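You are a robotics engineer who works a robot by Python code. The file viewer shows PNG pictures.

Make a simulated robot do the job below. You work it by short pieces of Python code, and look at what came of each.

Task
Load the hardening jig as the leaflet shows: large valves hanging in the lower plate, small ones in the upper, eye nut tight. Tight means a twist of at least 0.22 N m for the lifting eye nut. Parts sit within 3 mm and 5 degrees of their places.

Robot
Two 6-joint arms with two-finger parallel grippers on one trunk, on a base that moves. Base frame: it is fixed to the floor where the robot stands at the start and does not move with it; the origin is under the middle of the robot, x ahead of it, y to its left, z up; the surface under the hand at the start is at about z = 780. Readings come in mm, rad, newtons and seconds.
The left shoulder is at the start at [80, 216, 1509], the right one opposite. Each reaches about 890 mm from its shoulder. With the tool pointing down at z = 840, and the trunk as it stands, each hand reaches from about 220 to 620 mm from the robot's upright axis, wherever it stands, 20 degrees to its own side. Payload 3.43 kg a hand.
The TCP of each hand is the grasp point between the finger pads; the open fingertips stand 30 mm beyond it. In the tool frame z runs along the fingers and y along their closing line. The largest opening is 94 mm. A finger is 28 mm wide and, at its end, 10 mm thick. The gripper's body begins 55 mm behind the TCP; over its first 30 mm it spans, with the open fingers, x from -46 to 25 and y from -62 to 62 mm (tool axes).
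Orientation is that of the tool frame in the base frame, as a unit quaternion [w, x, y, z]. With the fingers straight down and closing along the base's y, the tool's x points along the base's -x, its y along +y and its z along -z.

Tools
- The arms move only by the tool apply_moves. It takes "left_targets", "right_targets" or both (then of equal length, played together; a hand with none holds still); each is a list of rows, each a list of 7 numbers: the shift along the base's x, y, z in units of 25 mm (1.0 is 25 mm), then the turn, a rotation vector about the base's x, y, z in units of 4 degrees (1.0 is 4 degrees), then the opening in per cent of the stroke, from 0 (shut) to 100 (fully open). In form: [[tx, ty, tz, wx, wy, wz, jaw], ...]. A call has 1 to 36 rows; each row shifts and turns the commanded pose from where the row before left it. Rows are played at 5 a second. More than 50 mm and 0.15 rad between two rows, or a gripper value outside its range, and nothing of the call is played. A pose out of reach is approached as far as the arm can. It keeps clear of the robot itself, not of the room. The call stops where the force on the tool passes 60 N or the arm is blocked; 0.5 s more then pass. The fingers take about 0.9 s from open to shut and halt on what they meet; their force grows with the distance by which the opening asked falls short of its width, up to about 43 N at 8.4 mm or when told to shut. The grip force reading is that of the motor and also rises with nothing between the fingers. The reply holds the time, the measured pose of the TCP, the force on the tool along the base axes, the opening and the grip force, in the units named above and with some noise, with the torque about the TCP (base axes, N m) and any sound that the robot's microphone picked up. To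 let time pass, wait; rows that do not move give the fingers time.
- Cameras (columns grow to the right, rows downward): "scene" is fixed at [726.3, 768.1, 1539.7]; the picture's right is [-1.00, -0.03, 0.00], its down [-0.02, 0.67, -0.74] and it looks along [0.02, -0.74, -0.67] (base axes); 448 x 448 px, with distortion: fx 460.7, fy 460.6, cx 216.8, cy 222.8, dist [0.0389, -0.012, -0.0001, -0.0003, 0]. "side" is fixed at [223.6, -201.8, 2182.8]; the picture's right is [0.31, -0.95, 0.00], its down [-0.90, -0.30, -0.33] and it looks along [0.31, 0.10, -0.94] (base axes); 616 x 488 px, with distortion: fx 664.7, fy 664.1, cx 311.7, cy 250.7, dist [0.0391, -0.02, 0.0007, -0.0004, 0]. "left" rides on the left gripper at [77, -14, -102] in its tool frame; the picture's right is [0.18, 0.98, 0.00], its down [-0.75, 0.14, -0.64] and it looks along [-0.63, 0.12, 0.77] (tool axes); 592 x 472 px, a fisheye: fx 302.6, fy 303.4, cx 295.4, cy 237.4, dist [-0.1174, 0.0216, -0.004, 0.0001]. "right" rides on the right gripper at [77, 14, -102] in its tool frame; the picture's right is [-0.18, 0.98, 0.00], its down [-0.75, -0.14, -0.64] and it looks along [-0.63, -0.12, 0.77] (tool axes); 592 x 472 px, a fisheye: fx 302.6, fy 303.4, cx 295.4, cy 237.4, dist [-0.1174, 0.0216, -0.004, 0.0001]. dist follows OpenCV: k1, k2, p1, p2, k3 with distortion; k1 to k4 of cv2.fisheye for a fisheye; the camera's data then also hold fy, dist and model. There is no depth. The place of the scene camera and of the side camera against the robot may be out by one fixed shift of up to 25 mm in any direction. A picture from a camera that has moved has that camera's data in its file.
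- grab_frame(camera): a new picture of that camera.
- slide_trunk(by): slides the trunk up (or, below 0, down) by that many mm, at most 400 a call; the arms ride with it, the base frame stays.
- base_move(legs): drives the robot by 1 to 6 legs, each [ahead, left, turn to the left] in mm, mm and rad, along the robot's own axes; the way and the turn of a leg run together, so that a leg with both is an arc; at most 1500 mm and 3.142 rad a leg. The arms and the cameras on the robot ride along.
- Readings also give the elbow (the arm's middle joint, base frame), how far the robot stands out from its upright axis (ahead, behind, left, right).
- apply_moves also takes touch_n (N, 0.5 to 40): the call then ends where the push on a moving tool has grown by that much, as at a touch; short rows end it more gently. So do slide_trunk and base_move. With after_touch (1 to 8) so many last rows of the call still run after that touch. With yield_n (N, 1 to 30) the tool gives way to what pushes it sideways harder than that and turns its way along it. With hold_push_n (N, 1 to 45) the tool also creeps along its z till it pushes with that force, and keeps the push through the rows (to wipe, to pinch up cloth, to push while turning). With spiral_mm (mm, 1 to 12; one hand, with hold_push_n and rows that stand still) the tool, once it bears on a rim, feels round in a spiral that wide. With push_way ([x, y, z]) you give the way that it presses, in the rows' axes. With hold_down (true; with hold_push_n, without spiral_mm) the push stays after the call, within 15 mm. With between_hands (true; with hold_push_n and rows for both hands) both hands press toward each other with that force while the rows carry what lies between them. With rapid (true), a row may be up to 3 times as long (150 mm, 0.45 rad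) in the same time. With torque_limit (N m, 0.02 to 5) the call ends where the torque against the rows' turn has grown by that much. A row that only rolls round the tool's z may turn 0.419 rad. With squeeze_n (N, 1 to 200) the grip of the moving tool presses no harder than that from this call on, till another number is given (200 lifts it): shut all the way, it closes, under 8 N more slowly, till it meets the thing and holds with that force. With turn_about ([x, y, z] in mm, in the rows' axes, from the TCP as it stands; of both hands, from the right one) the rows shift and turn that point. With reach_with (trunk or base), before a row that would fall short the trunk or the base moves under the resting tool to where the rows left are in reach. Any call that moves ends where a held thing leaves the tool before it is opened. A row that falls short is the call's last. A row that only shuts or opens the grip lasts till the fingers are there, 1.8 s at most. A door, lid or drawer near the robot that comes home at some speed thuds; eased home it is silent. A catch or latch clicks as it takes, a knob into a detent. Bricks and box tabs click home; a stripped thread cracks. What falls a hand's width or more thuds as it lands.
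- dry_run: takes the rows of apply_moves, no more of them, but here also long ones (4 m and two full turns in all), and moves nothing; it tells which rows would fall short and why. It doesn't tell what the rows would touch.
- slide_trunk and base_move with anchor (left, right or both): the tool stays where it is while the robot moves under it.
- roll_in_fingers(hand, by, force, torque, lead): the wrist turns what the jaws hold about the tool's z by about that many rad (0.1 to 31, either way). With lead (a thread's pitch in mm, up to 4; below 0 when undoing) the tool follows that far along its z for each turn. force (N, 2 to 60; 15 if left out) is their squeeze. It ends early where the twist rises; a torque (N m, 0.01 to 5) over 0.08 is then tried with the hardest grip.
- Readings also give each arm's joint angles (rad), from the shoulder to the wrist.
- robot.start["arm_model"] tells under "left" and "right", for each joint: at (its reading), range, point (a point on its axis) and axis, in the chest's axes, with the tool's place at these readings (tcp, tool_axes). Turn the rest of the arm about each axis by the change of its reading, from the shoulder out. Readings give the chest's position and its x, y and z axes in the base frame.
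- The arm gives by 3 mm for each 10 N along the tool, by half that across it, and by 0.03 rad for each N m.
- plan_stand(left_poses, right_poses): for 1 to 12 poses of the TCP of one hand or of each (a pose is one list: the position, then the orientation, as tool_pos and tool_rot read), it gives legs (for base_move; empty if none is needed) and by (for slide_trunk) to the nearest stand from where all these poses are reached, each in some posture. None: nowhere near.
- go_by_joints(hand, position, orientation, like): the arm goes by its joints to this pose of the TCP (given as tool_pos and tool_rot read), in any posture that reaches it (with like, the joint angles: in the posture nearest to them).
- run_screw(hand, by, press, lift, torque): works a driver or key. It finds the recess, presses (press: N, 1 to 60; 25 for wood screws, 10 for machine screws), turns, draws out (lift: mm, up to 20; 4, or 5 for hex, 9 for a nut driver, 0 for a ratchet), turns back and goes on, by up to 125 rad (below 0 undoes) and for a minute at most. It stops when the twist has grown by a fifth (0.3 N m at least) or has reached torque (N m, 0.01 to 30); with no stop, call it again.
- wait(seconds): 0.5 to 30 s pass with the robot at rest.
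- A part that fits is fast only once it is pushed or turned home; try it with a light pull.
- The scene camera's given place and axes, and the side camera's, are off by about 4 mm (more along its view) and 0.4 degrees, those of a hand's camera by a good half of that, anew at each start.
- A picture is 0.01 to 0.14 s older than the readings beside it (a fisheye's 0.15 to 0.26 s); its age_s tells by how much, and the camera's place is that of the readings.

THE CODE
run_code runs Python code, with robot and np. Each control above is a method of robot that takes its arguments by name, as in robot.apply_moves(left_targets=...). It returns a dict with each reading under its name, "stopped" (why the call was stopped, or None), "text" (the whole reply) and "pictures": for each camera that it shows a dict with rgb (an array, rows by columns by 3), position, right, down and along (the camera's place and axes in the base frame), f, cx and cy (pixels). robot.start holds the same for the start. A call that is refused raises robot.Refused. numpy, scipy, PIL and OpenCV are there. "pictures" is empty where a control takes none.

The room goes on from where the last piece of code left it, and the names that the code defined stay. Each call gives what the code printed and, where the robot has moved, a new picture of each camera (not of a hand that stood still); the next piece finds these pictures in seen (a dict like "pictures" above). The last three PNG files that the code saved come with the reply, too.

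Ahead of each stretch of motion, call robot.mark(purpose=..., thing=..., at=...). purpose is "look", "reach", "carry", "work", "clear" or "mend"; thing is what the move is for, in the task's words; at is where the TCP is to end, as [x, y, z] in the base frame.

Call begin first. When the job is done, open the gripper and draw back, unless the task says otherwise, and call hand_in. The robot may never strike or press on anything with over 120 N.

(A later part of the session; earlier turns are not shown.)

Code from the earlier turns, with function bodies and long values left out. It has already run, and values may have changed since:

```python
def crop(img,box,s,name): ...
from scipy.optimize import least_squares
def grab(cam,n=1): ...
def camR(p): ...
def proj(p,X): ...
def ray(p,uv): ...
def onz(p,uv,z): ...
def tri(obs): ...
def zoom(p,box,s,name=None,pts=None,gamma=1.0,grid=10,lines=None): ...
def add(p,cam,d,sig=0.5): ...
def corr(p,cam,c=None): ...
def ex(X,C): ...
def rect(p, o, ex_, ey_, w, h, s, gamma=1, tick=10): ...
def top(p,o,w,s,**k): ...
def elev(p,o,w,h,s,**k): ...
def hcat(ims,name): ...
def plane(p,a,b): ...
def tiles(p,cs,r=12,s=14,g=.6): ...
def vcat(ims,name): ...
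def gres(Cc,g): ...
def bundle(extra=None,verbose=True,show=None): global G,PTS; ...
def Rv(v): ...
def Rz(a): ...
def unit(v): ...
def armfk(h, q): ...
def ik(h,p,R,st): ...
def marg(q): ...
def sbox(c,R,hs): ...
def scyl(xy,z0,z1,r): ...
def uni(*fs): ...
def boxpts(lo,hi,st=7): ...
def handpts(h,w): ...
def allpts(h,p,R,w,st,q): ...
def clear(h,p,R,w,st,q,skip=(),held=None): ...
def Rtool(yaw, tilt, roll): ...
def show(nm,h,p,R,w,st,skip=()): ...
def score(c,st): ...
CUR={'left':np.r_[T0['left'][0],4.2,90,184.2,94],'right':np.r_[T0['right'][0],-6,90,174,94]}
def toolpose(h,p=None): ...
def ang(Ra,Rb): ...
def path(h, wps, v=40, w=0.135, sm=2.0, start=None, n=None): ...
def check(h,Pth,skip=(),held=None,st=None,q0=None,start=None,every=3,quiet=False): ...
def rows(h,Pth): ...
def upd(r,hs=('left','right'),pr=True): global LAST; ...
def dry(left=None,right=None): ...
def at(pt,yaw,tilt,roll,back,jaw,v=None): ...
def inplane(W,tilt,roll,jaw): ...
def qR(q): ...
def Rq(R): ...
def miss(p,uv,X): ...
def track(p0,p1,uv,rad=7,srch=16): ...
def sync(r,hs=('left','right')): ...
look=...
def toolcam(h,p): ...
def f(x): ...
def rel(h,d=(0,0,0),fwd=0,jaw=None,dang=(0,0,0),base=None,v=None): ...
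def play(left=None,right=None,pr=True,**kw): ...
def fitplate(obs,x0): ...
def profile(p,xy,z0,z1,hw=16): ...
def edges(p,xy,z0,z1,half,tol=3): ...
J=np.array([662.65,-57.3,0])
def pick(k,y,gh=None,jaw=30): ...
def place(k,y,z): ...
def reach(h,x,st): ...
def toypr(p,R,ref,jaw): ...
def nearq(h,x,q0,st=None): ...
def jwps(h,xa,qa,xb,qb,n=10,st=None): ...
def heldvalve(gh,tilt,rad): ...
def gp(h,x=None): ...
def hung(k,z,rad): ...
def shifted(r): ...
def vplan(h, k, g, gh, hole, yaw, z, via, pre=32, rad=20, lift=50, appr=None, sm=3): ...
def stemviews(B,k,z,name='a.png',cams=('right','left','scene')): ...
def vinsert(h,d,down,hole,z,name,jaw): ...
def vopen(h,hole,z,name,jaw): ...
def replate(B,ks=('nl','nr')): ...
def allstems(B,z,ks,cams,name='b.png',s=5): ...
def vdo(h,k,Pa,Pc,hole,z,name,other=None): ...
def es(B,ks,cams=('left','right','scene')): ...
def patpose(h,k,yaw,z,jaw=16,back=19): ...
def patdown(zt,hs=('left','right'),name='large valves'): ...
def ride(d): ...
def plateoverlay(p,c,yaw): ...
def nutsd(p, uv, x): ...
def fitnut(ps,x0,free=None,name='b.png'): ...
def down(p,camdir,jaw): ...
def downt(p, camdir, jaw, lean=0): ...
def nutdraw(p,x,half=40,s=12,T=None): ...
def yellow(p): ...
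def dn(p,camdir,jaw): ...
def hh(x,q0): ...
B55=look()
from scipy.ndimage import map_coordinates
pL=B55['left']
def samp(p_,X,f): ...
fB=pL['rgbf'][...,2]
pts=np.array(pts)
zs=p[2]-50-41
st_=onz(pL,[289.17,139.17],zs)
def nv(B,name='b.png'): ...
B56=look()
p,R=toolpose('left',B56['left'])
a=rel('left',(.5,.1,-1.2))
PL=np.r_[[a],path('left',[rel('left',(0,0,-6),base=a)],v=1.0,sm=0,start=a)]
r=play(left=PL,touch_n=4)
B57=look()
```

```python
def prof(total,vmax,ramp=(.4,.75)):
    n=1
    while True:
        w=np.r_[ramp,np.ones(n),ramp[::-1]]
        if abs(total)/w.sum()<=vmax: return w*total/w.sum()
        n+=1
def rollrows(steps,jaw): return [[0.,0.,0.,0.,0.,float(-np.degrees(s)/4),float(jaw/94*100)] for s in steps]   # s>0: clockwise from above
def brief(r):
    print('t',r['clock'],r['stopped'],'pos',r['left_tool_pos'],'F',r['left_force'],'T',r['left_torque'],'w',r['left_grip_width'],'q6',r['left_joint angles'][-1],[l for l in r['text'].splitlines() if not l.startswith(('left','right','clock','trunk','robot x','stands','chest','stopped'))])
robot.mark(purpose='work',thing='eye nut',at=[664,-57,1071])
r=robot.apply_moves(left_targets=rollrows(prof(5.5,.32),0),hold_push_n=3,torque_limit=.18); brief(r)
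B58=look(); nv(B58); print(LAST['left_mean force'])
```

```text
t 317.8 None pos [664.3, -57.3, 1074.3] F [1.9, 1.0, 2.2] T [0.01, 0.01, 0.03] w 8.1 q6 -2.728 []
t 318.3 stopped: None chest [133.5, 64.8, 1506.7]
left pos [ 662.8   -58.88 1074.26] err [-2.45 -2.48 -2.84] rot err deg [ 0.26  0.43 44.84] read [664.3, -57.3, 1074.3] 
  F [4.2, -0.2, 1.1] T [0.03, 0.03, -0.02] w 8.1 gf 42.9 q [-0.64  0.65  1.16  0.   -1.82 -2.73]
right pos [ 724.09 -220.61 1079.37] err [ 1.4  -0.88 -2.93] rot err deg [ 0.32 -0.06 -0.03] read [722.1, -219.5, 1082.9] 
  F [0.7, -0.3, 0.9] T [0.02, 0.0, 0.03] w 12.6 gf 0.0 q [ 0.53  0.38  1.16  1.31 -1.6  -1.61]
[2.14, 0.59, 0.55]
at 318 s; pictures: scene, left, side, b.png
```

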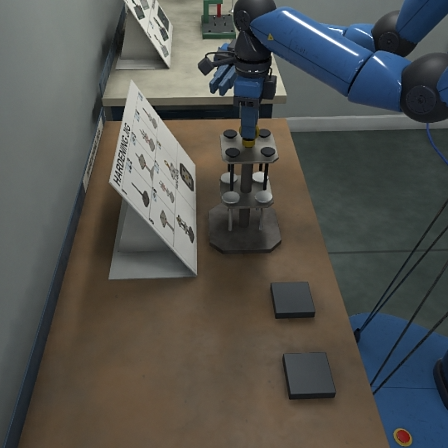

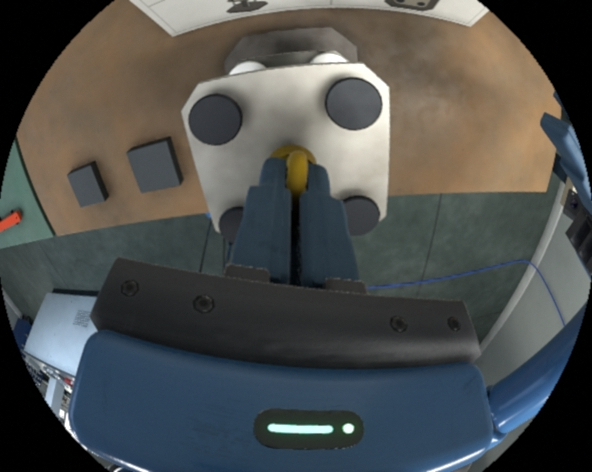

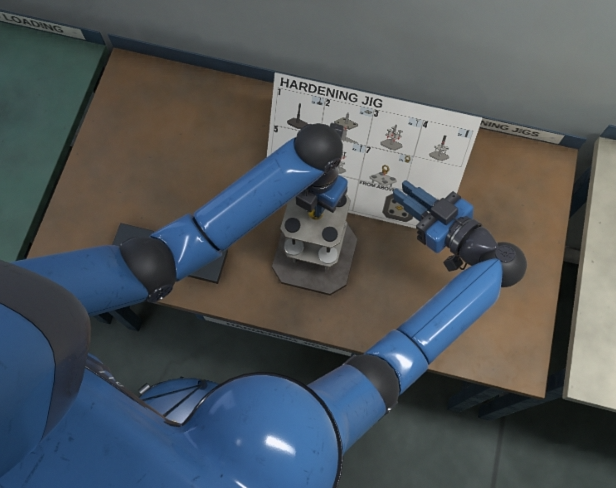

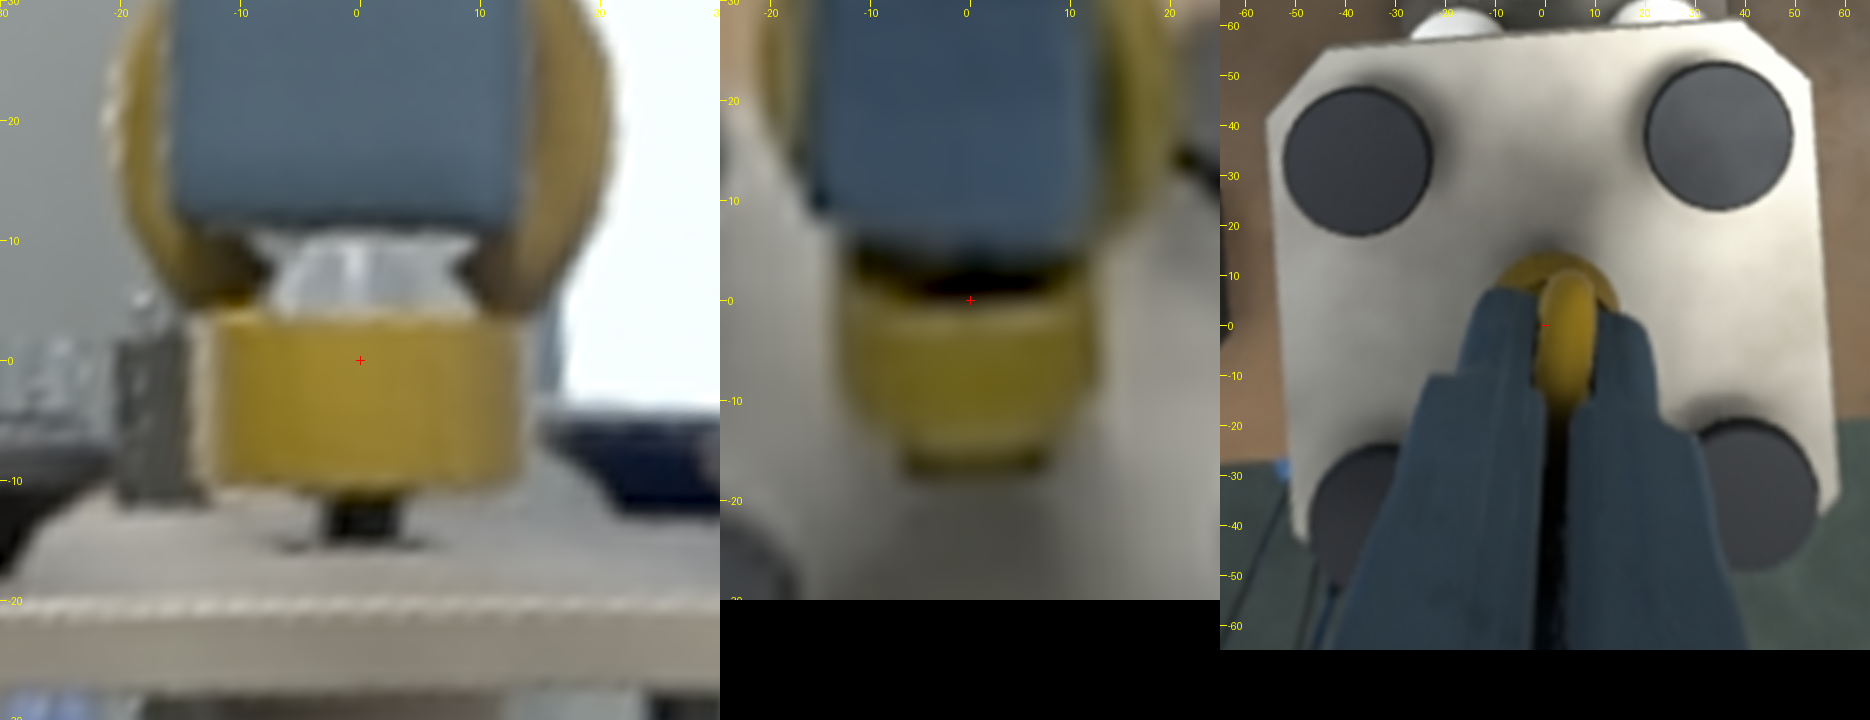

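```python
def back(a=np.pi):
    r=robot.apply_moves(left_targets=rollrows([0],56)+rollrows(prof(-a,.41,(.5,)),56)); brief(r); return r
def ringview(B,name='c.png'):
    p,R=toolpose('left',B['left']); hcat([nutdraw(B['left'],[0,0,0,0,17.4,4.1,29.5,14,14.3],55,7,T=lambda X:p+(X*[1,-1,-1]+[0,0,50])@R.T),elev(B['right'],J+[3,0,1040],70,77,10,gamma=.7)],name)
r=back(); B59=look(['left','right']); ringview(B59)
```

```text
t 321.3 None pos [665.9, -57.0, 1073.2] F [0.0, 0.3, 0.8] T [-0.01, -0.01, 0.02] w 56.0 q6 0.414 []
t 321.8 stopped: None chest [131.9, 64.1, 1506.2]
left pos [ 663.43  -56.07 1072.91] err [-1.82  0.33 -4.19] rot err deg [   0.24    0.06 -135.01] read [665.6, -56.7, 1073.4] 
  F [0.3, -0.2, -0.3] T [0.04, 0.0, -0.01] w 56.0 gf 0.0 q [-0.64  0.64  1.17 -0.   -1.81  0.41]
right pos [ 723.67 -220.6  1079.58] err [ 0.98 -0.87 -2.72] rot err deg [ 0.32 -0.08 -0.03] read [721.7, -219.5, 1083.1] 
  F [-0.1, 0.0, 0.6] T [0.03, -0.03, -0.01] w 12.6 gf 0.0 q [ 0.53  0.38  1.16  1.31 -1.6  -1.61]
at 322 s; pictures: scene, left, side, c.png
```

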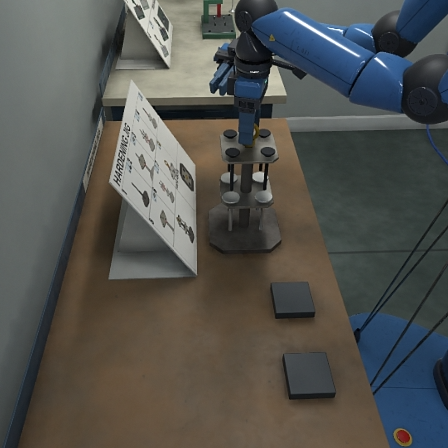

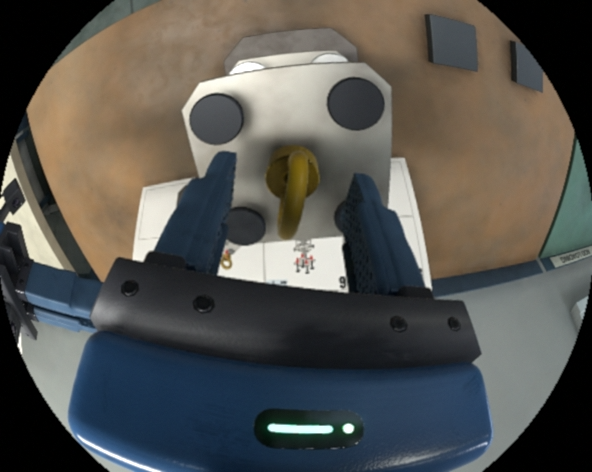

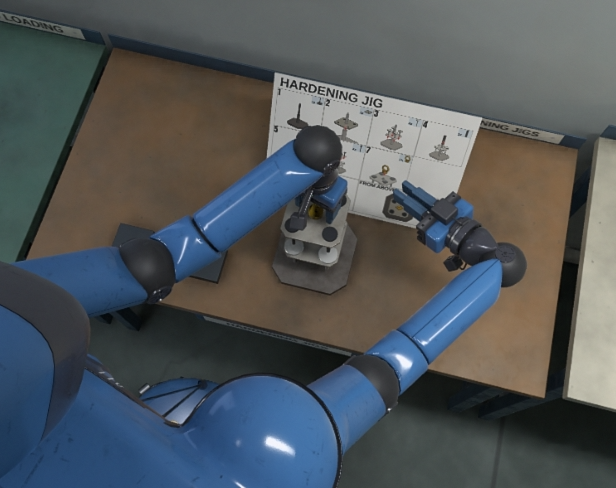

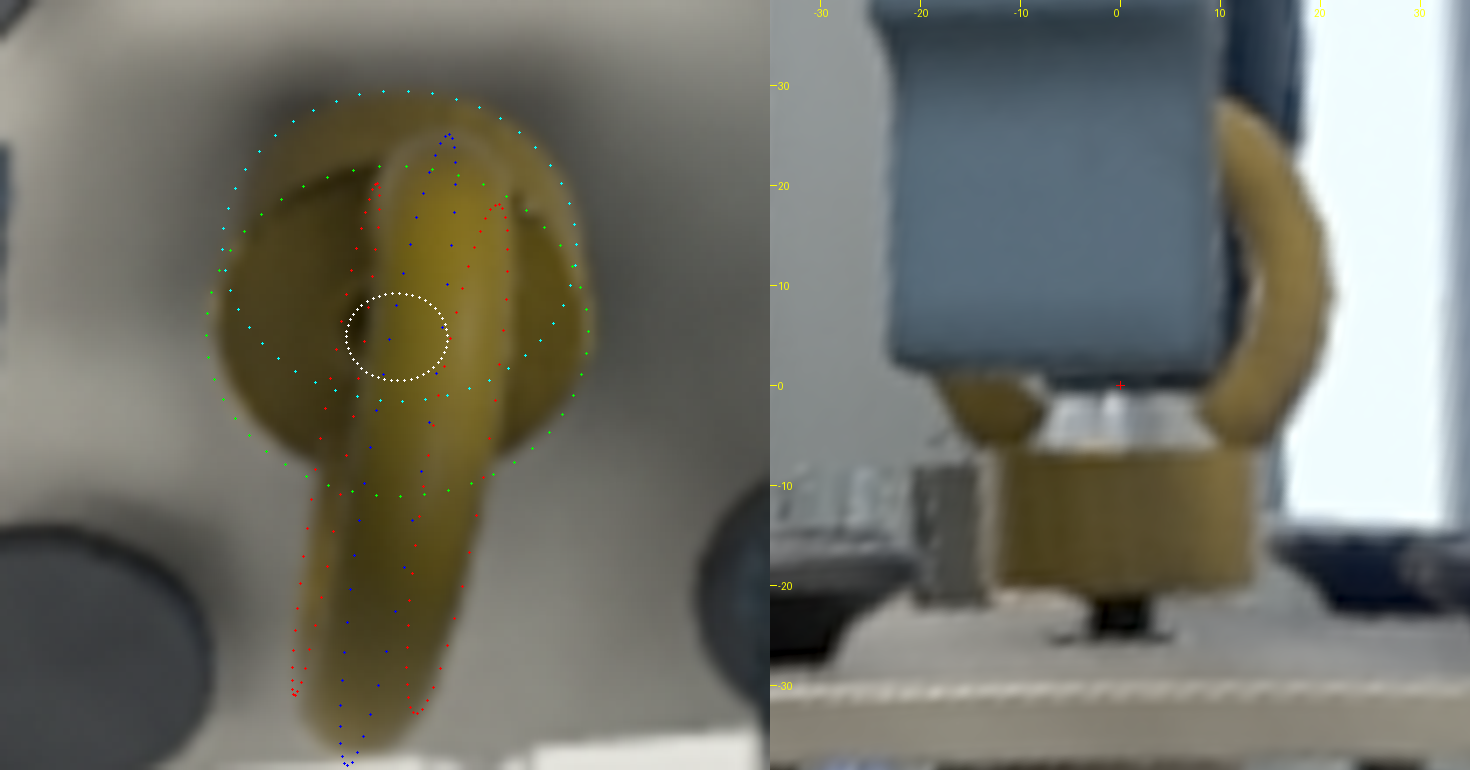

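```python
def fwd(lim=.18):
    R_=rollrows([0,.14]+[(np.pi-.28)/7]*7+[.14],0); R_[1][2]=-.32/25; R_[-1][2]=-.31/25
    r=robot.apply_moves(left_targets=R_,torque_limit=lim); brief(r); return r
NS=0
for i in range(4):
    r=fwd(); NS+=1
    if r['stopped'] or abs(r['left_torque'][2])>.12 or np.abs(r['left_force']).max()>12 or not 7<r['left_grip_width']<9.5: break
    r=back()
    if r['stopped']: break
B60=look(); ringview(B60); nv(B60)
```

```text
t 325.0 None pos [664.6, -56.1, 1075.2] F [0.0, 1.3, 2.8] T [0.02, -0.01, 0.03] w 8.0 q6 -2.726 []
t 328.1 None pos [662.4, -57.0, 1071.8] F [0.2, -0.5, -0.6] T [-0.04, -0.02, 0.03] w 56.5 q6 0.417 []
t 331.2 None pos [664.8, -56.0, 1074.0] F [-0.5, 0.0, 2.8] T [-0.02, 0.02, 0.05] w 8.1 q6 -2.724 []
t 334.2 None pos [665.1, -57.2, 1073.1] F [0.1, -0.6, 0.3] T [0.01, 0.01, 0.0] w 55.6 q6 0.421 []
t 337.4 None pos [663.6, -56.3, 1072.4] F [-0.1, 1.0, 2.2] T [0.0, 0.02, 0.01] w 8.0 q6 -2.723 []
t 340.7 None pos [665.0, -57.6, 1072.9] F [-0.3, 0.1, -0.7] T [0.02, 0.01, 0.03] w 55.7 q6 0.422 []
t 343.9 None pos [664.1, -56.9, 1071.5] F [0.4, 0.5, 2.7] T [-0.02, 0.05, 0.07] w 7.8 q6 -2.726 []
t 347.0 None pos [664.4, -56.7, 1070.7] F [-0.6, -0.2, -0.1] T [0.0, 0.02, 0.02] w 55.8 q6 0.419 []
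t 347.5 stopped: None chest [131.6, 65.5, 1506.7]
left pos [ 662.23  -57.38 1069.93] err [-3.02 -0.98 -7.18] rot err deg [   0.36   -0.39 -134.93] read [664.5, -57.0, 1070.5] 
  F [0.4, -0.2, 0.2] T [0.02, 0.0, 0.02] w 55.8 gf 0.0 q [-0.64  0.64  1.17 -0.   -1.8   0.41]
right pos [ 723.77 -220.71 1079.49] err [ 1.08 -0.98 -2.81] rot err deg [ 0.32 -0.08 -0.03] read [721.8, -219.6, 1083.1] 
  F [-0.8, 0.1, -0.4] T [-0.02, 0.01, 0.0] w 12.6 gf 0.0 q [ 0.53  0.38  1.16  1.31 -1.6  -1.61]
at 348 s; pictures: scene, side, c.png, b.png
```

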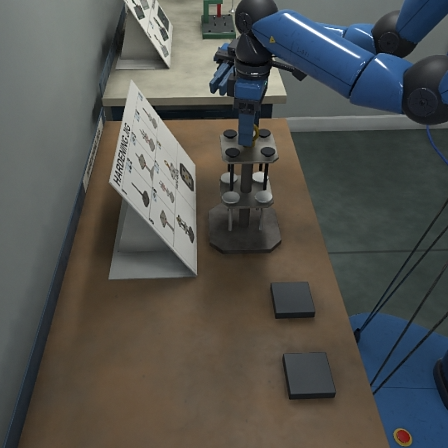

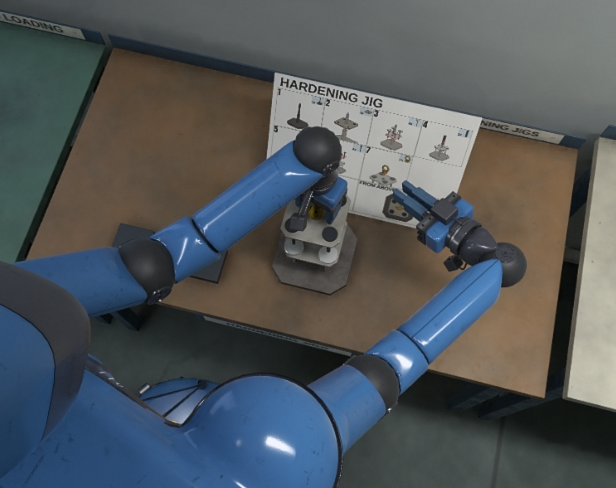

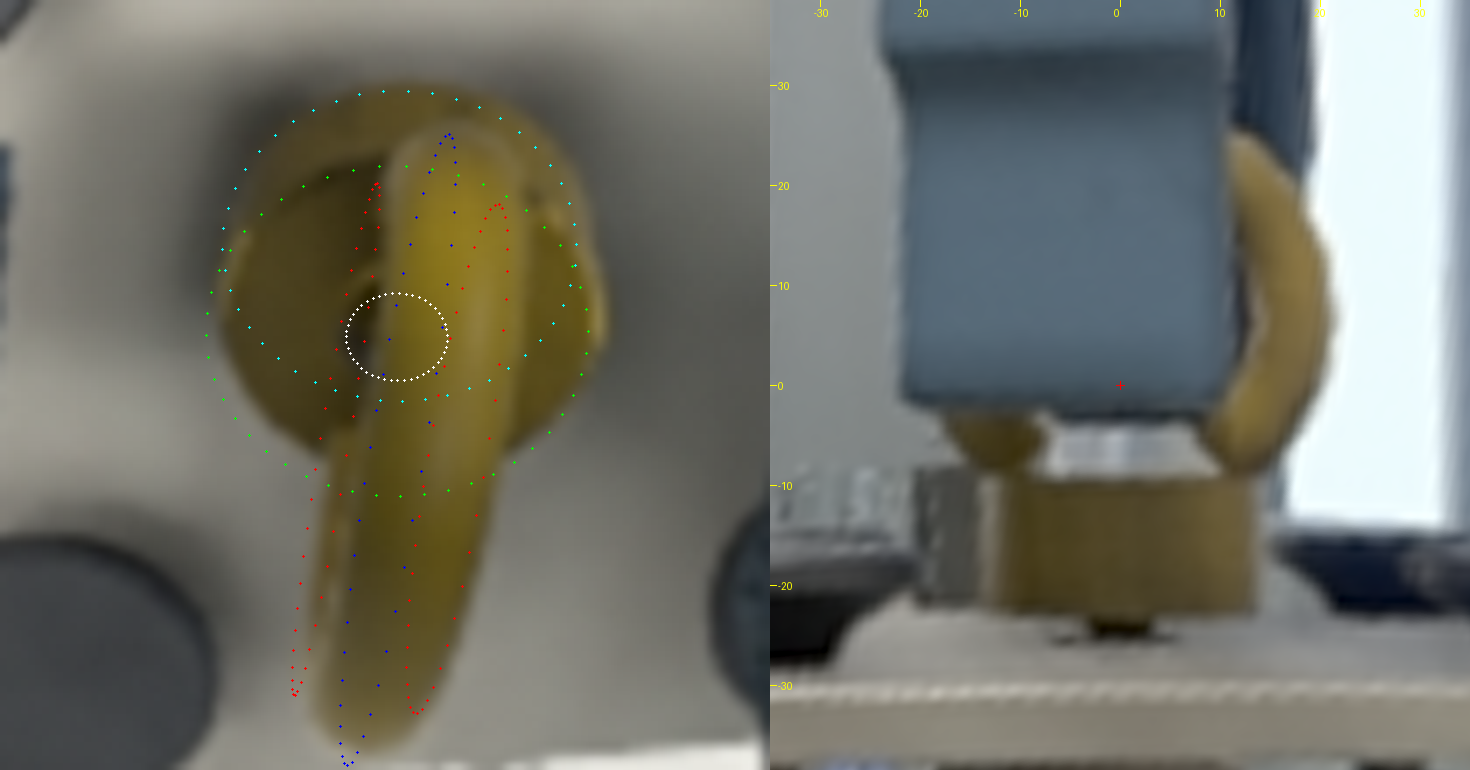

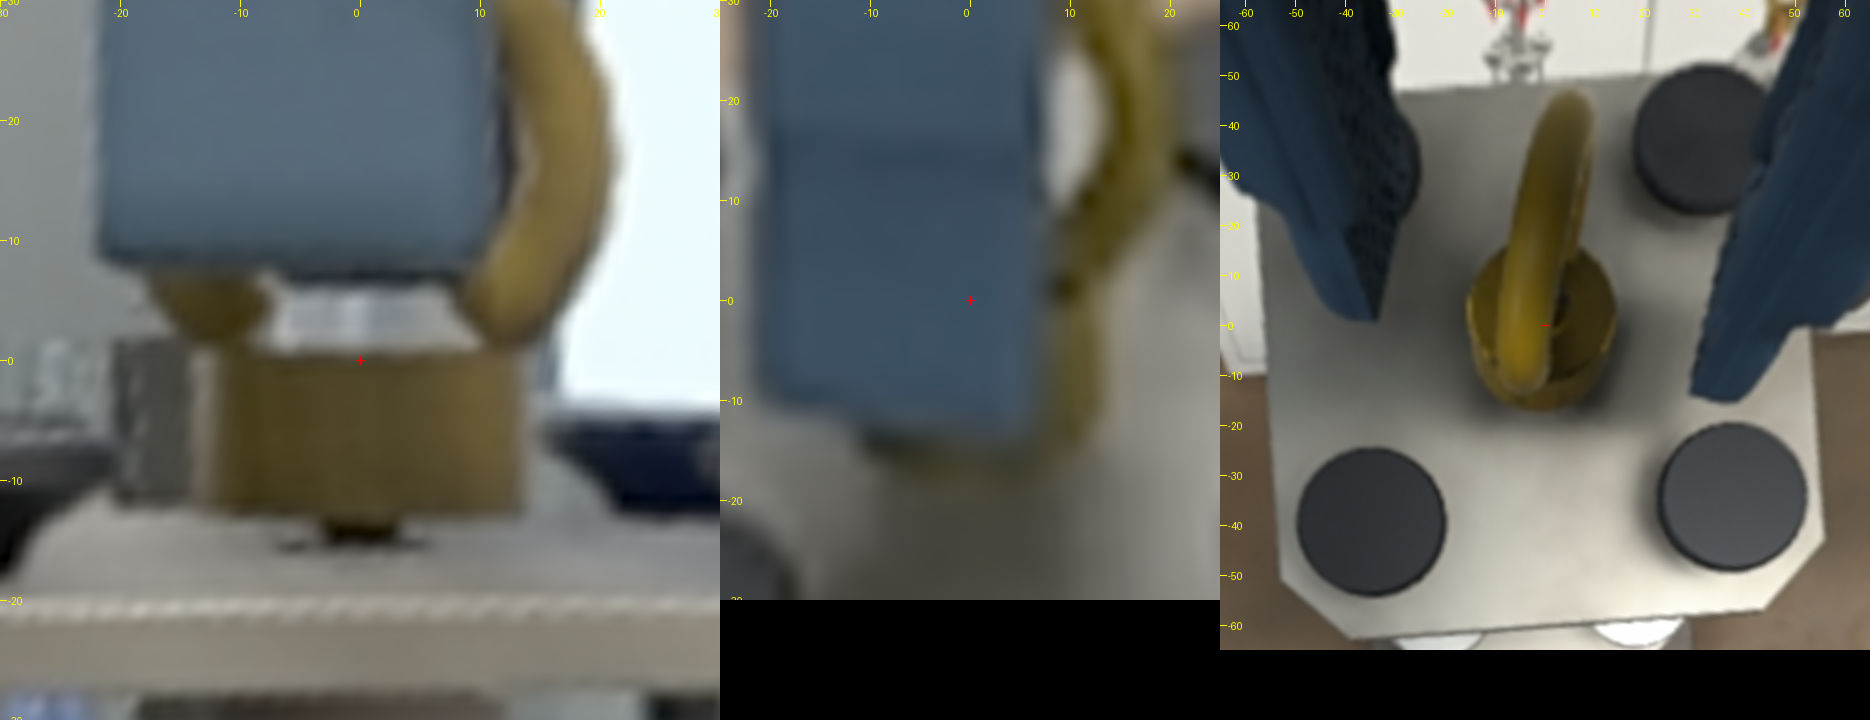

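```python
for i in range(2):
    r=fwd(.15); NS+=1
    if r['stopped'] or abs(r['left_torque'][2])>.12 or np.abs(r['left_force']).max()>12 or not 7<r['left_grip_width']<9.5: break
    r=back()
    if r['stopped']: break
B61=look(); nv(B61)
```

```text
t 350.9 None pos [663.5, -56.1, 1071.5] F [-1.2, 1.1, 3.0] T [0.03, 0.12, 0.04] w 7.8 q6 -2.724 []
t 354.3 None pos [664.6, -57.6, 1070.3] F [0.5, -0.3, -0.1] T [0.03, -0.02, 0.01] w 56.3 q6 0.417 []
t 357.5 None pos [664.5, -56.2, 1071.5] F [-1.1, 1.2, 3.9] T [-0.05, -0.2, 0.05] w 8.5 q6 -2.726 []
t 361.0 None pos [664.4, -57.4, 1071.2] F [-0.5, -0.2, 0.5] T [-0.03, -0.01, 0.0] w 55.6 q6 0.421 []
t 361.5 stopped: None chest [131.6, 65.6, 1506.7]
left pos [ 663.44  -56.06 1070.4 ] err [-1.81  0.34 -6.71] rot err deg [   0.23   -0.16 -134.72] read [664.6, -57.3, 1071.3] 
  F [0.0, -0.4, 0.5] T [-0.03, 0.02, 0.03] w 55.6 gf 0.1 q [-0.64  0.64  1.16 -0.   -1.8   0.42]
right pos [ 723.77 -220.7  1079.58] err [ 1.08 -0.97 -2.72] rot err deg [ 0.32 -0.08 -0.02] read [721.8, -219.5, 1083.1] 
  F [-0.1, 0.8, -0.6] T [0.0, -0.04, 0.04] w 12.6 gf 0.0 q [ 0.53  0.38  1.16  1.31 -1.6  -1.61]
at 361 s; pictures: scene, side, b.png
```

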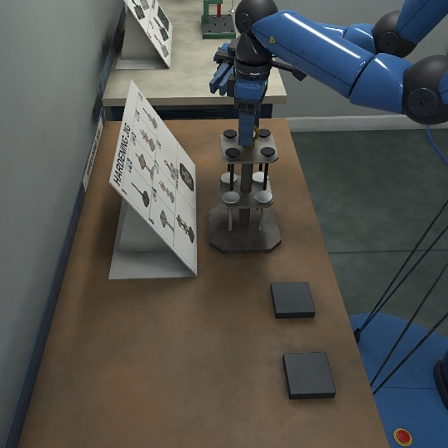

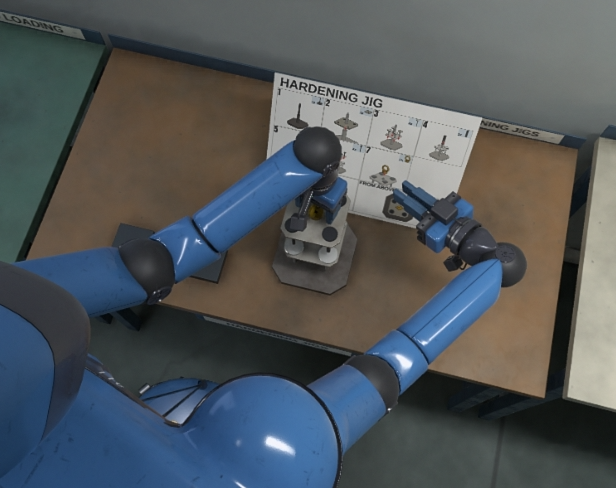

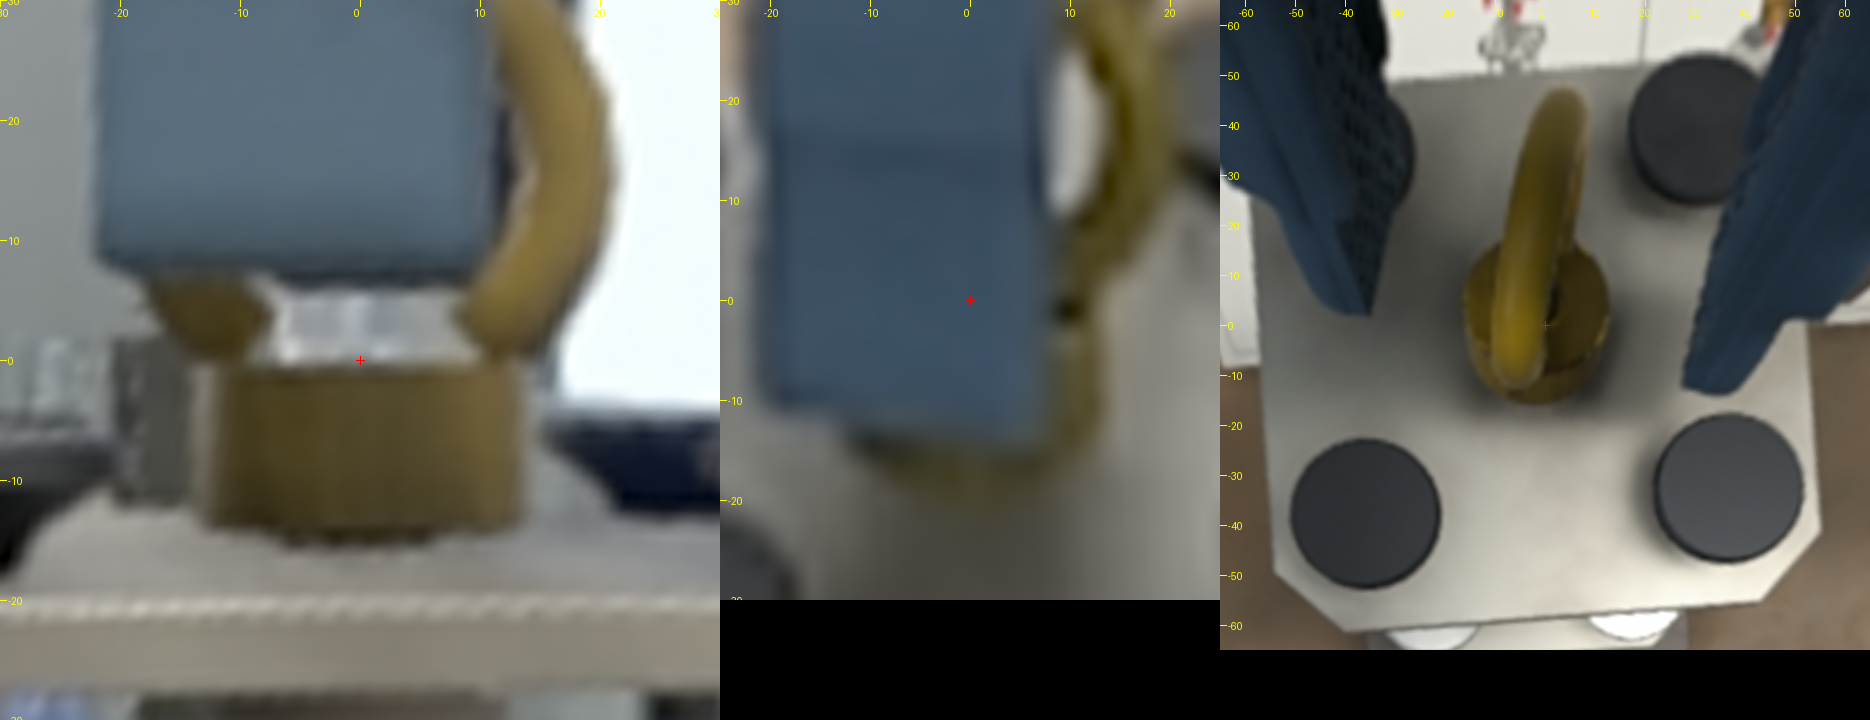

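```python
def fwds(lim=.15,n=22):
    R_=rollrows([0]+[np.pi/n]*n,0)
    for x in R_[1:]: x[2]=-.55/25/n
    r=robot.apply_moves(left_targets=R_,torque_limit=lim); brief(r); return r
r=fwds(); NS+=1
B62=look(); nv(B62)
```

```text
t 367.4 None pos [663.6, -56.4, 1071.5] F [-1.4, 0.8, 0.9] T [-0.2, -0.33, 0.03] w 8.1 q6 -2.724 []
t 367.9 stopped: None chest [131.3, 65.7, 1506.7]
left pos [ 663.17  -58.47 1071.19] err [-2.08 -2.07 -5.92] rot err deg [ 0.08  0.2  45.1 ] read [663.6, -56.4, 1071.5] 
  F [-1.4, 1.0, -0.1] T [-0.18, -0.32, 0.02] w 8.1 gf 42.8 q [-0.64  0.65  1.15  0.   -1.8  -2.73]
right pos [ 723.56 -220.6  1079.69] err [ 0.87 -0.87 -2.61] rot err deg [ 0.32 -0.09 -0.02] read [721.6, -219.4, 1083.2] 
  F [-0.3, 0.5, -0.4] T [0.01, -0.02, 0.0] w 12.6 gf 0.0 q [ 0.53  0.38  1.16  1.31 -1.6  -1.61]
at 368 s; pictures: scene, left, side, b.png
```

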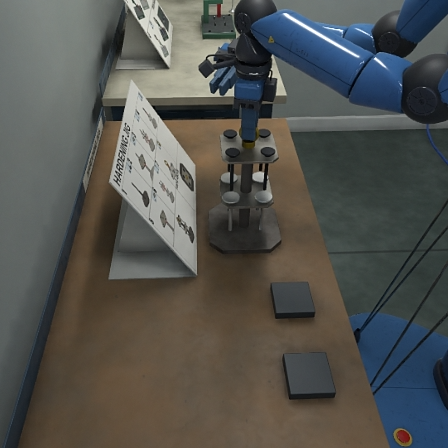

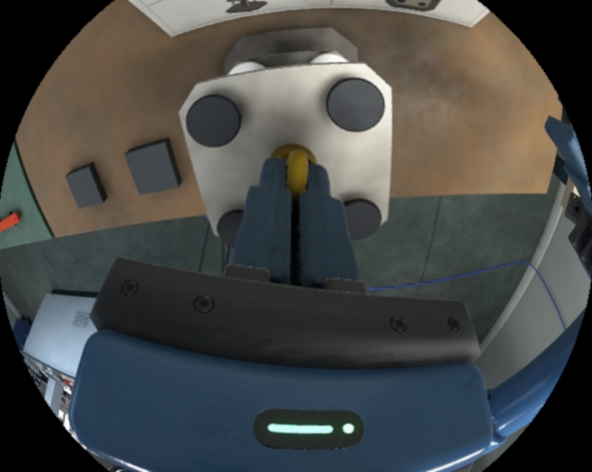

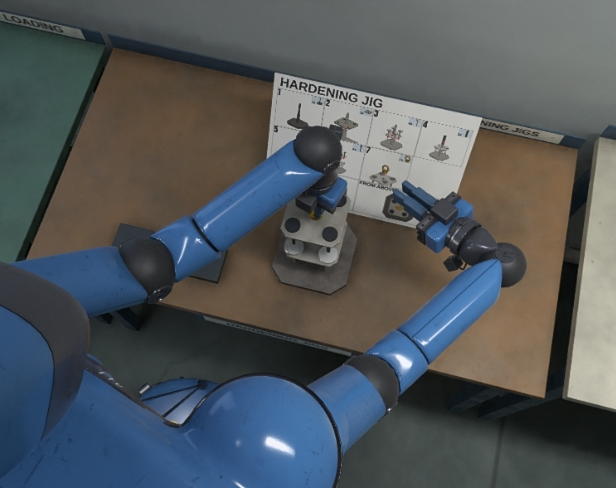

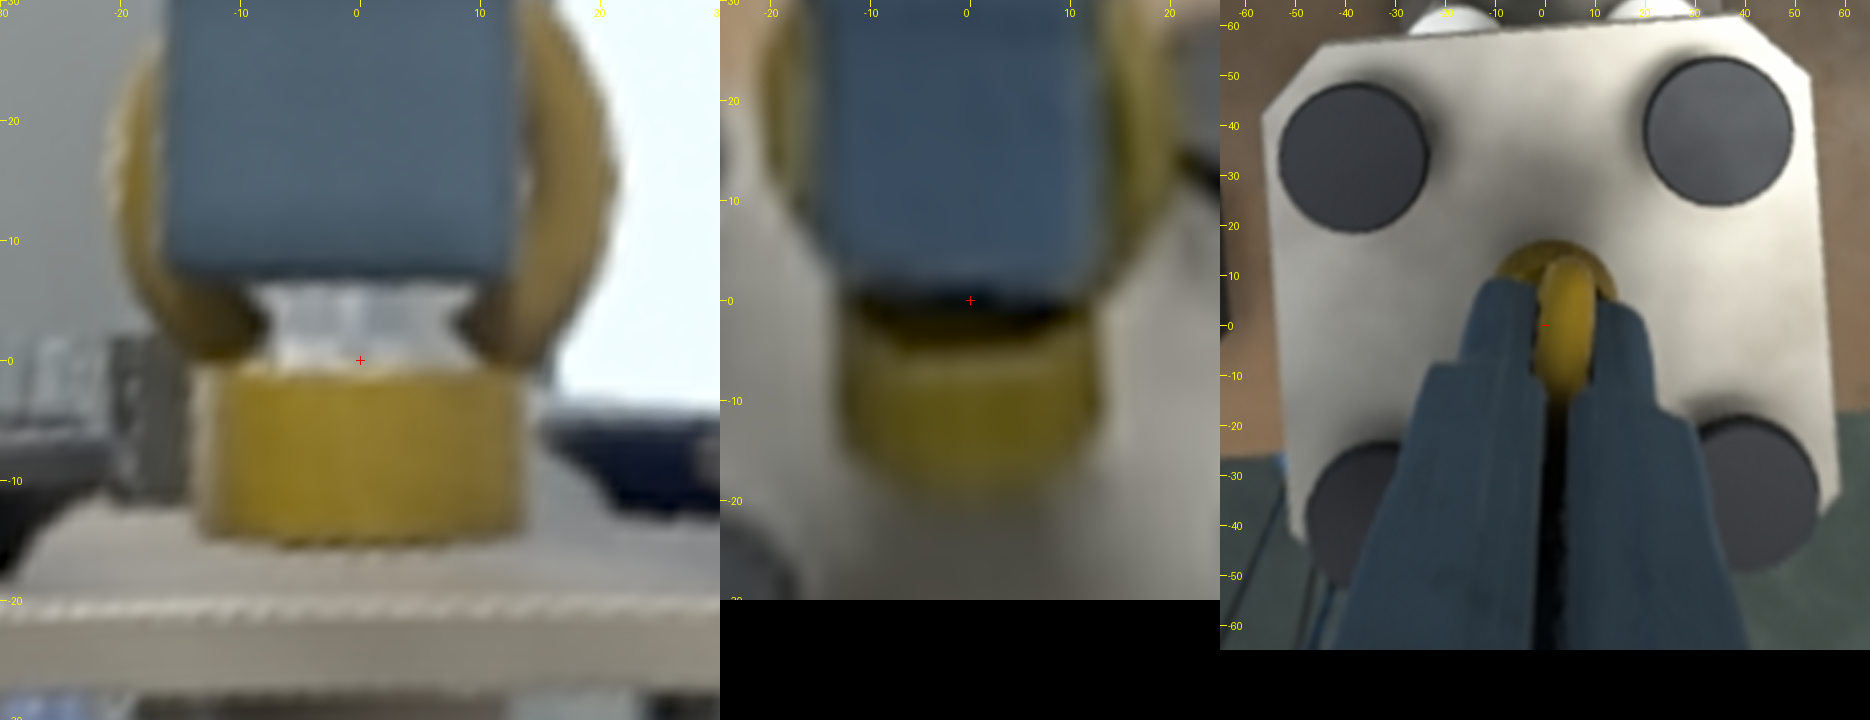

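```python
r=back()
r=fwds(); NS+=1
B63=look(); nv(B63)
```

```text
t 371.1 None pos [664.0, -57.1, 1070.3] F [0.4, 0.2, -0.3] T [-0.01, 0.02, -0.03] w 56.5 q6 0.419 []
t 376.7 None pos [663.6, -56.0, 1070.8] F [-0.8, 0.9, 1.8] T [-0.12, -0.1, 0.02] w 7.9 q6 -2.726 []
t 377.2 stopped: None chest [131.3, 65.7, 1506.7]
left pos [ 662.21  -59.26 1070.59] err [-3.04 -2.86 -6.51] rot err deg [ 0.17  0.33 45.05] read [663.6, -56.0, 1070.8] 
  F [-2.3, 1.0, 1.3] T [-0.13, -0.24, -0.02] w 7.9 gf 43.3 q [-0.64  0.65  1.15  0.   -1.8  -2.73]
right pos [ 723.57 -220.6  1079.69] err [ 0.88 -0.87 -2.61] rot err deg [ 0.32 -0.09 -0.03] read [721.6, -219.5, 1083.2] 
  F [0.4, -0.5, -0.8] T [0.02, 0.01, 0.0] w 12.6 gf 0.0 q [ 0.53  0.38  1.16  1.31 -1.6  -1.61]
at 377 s; pictures: scene, side, b.png
```

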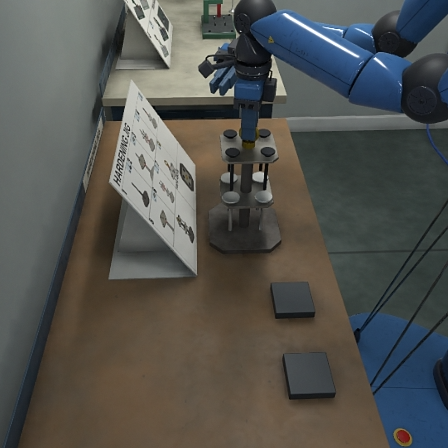

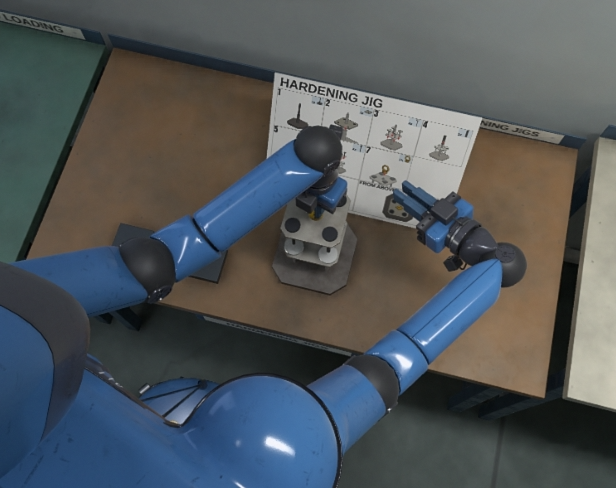

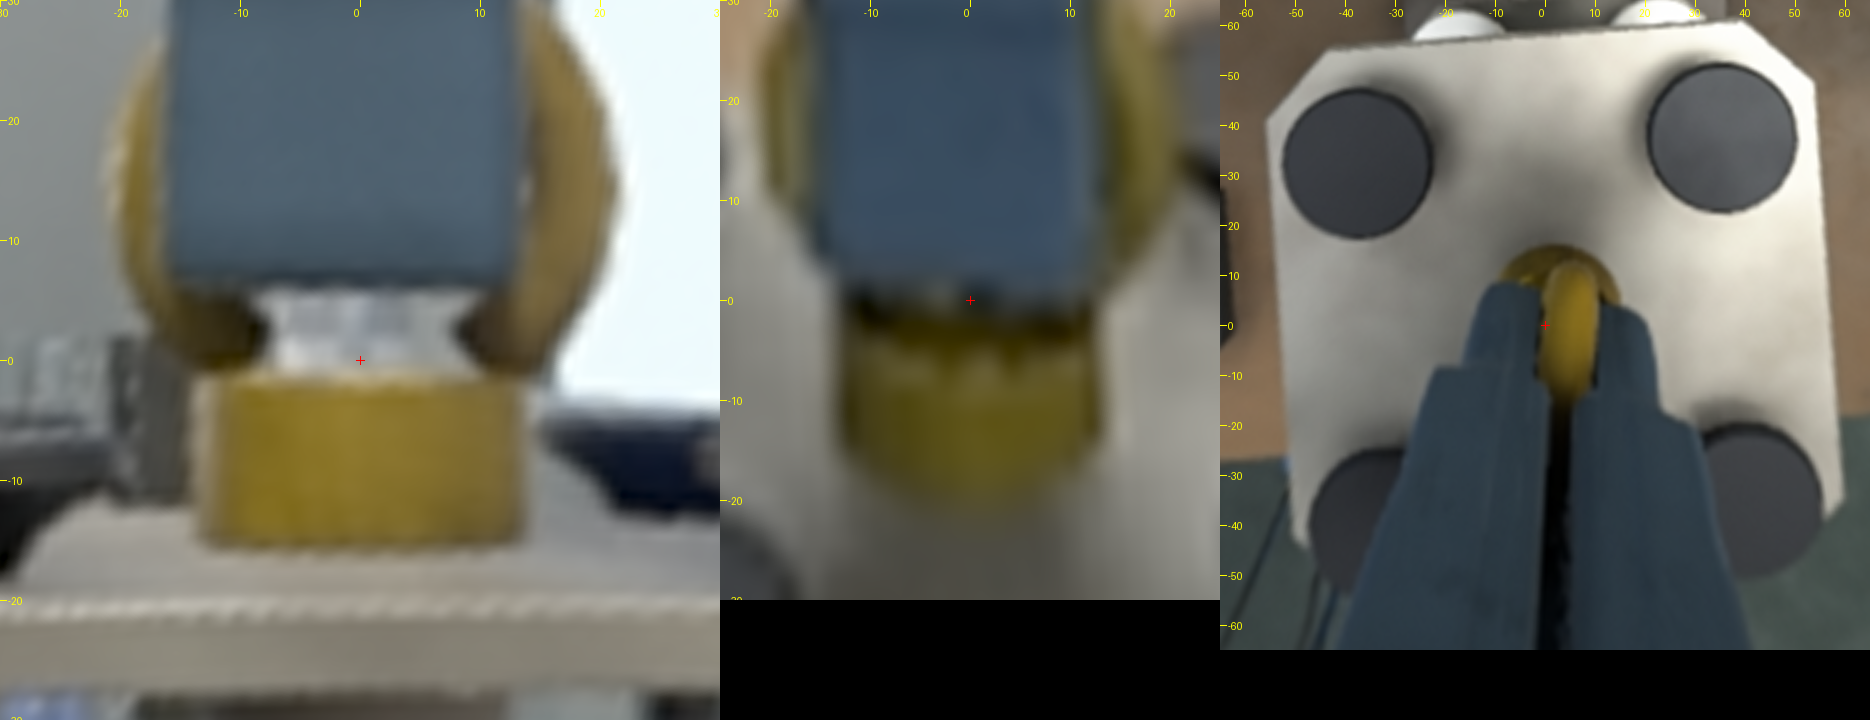

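```python
r=back()
r=fwds(.2,32); NS+=1
B64=look(); nv(B64)
```

```text
t 380.4 None pos [665.2, -56.6, 1069.6] F [-0.3, 0.7, -0.4] T [0.01, 0.05, -0.02] w 56.4 q6 0.419 []
t 384.2 stopped in row 12 (left hand): the torque grew by the amount asked; the commanded pose is now the measured one pos [665.0, -56.1, 1069.5] F [-1.5, 1.7, -0.2] T [-0.12, -0.15, -0.05] w 8.0 q6 -0.572 []
t 384.7 stopped: None chest [131.3, 65.7, 1506.7]
left pos [ 663.75  -56.14 1069.44] err [-1.5   0.26 -7.67] rot err deg [ -0.24   0.68 168.51] read [665.0, -56.1, 1069.5] 
  F [-1.6, 1.4, 0.3] T [-0.21, -0.2, -0.07] w 8.0 gf 42.7 q [-0.64  0.64  1.16  0.01 -1.8  -0.57]
right pos [ 723.56 -220.6  1079.69] err [ 0.87 -0.87 -2.61] rot err deg [ 0.32 -0.09 -0.02] read [721.6, -219.4, 1083.2] 
  F [-0.3, 0.0, -0.3] T [0.0, -0.02, 0.0] w 12.6 gf 0.0 q [ 0.53  0.38  1.16  1.31 -1.6  -1.61]
at 385 s; pictures: scene, left, side, b.png
```

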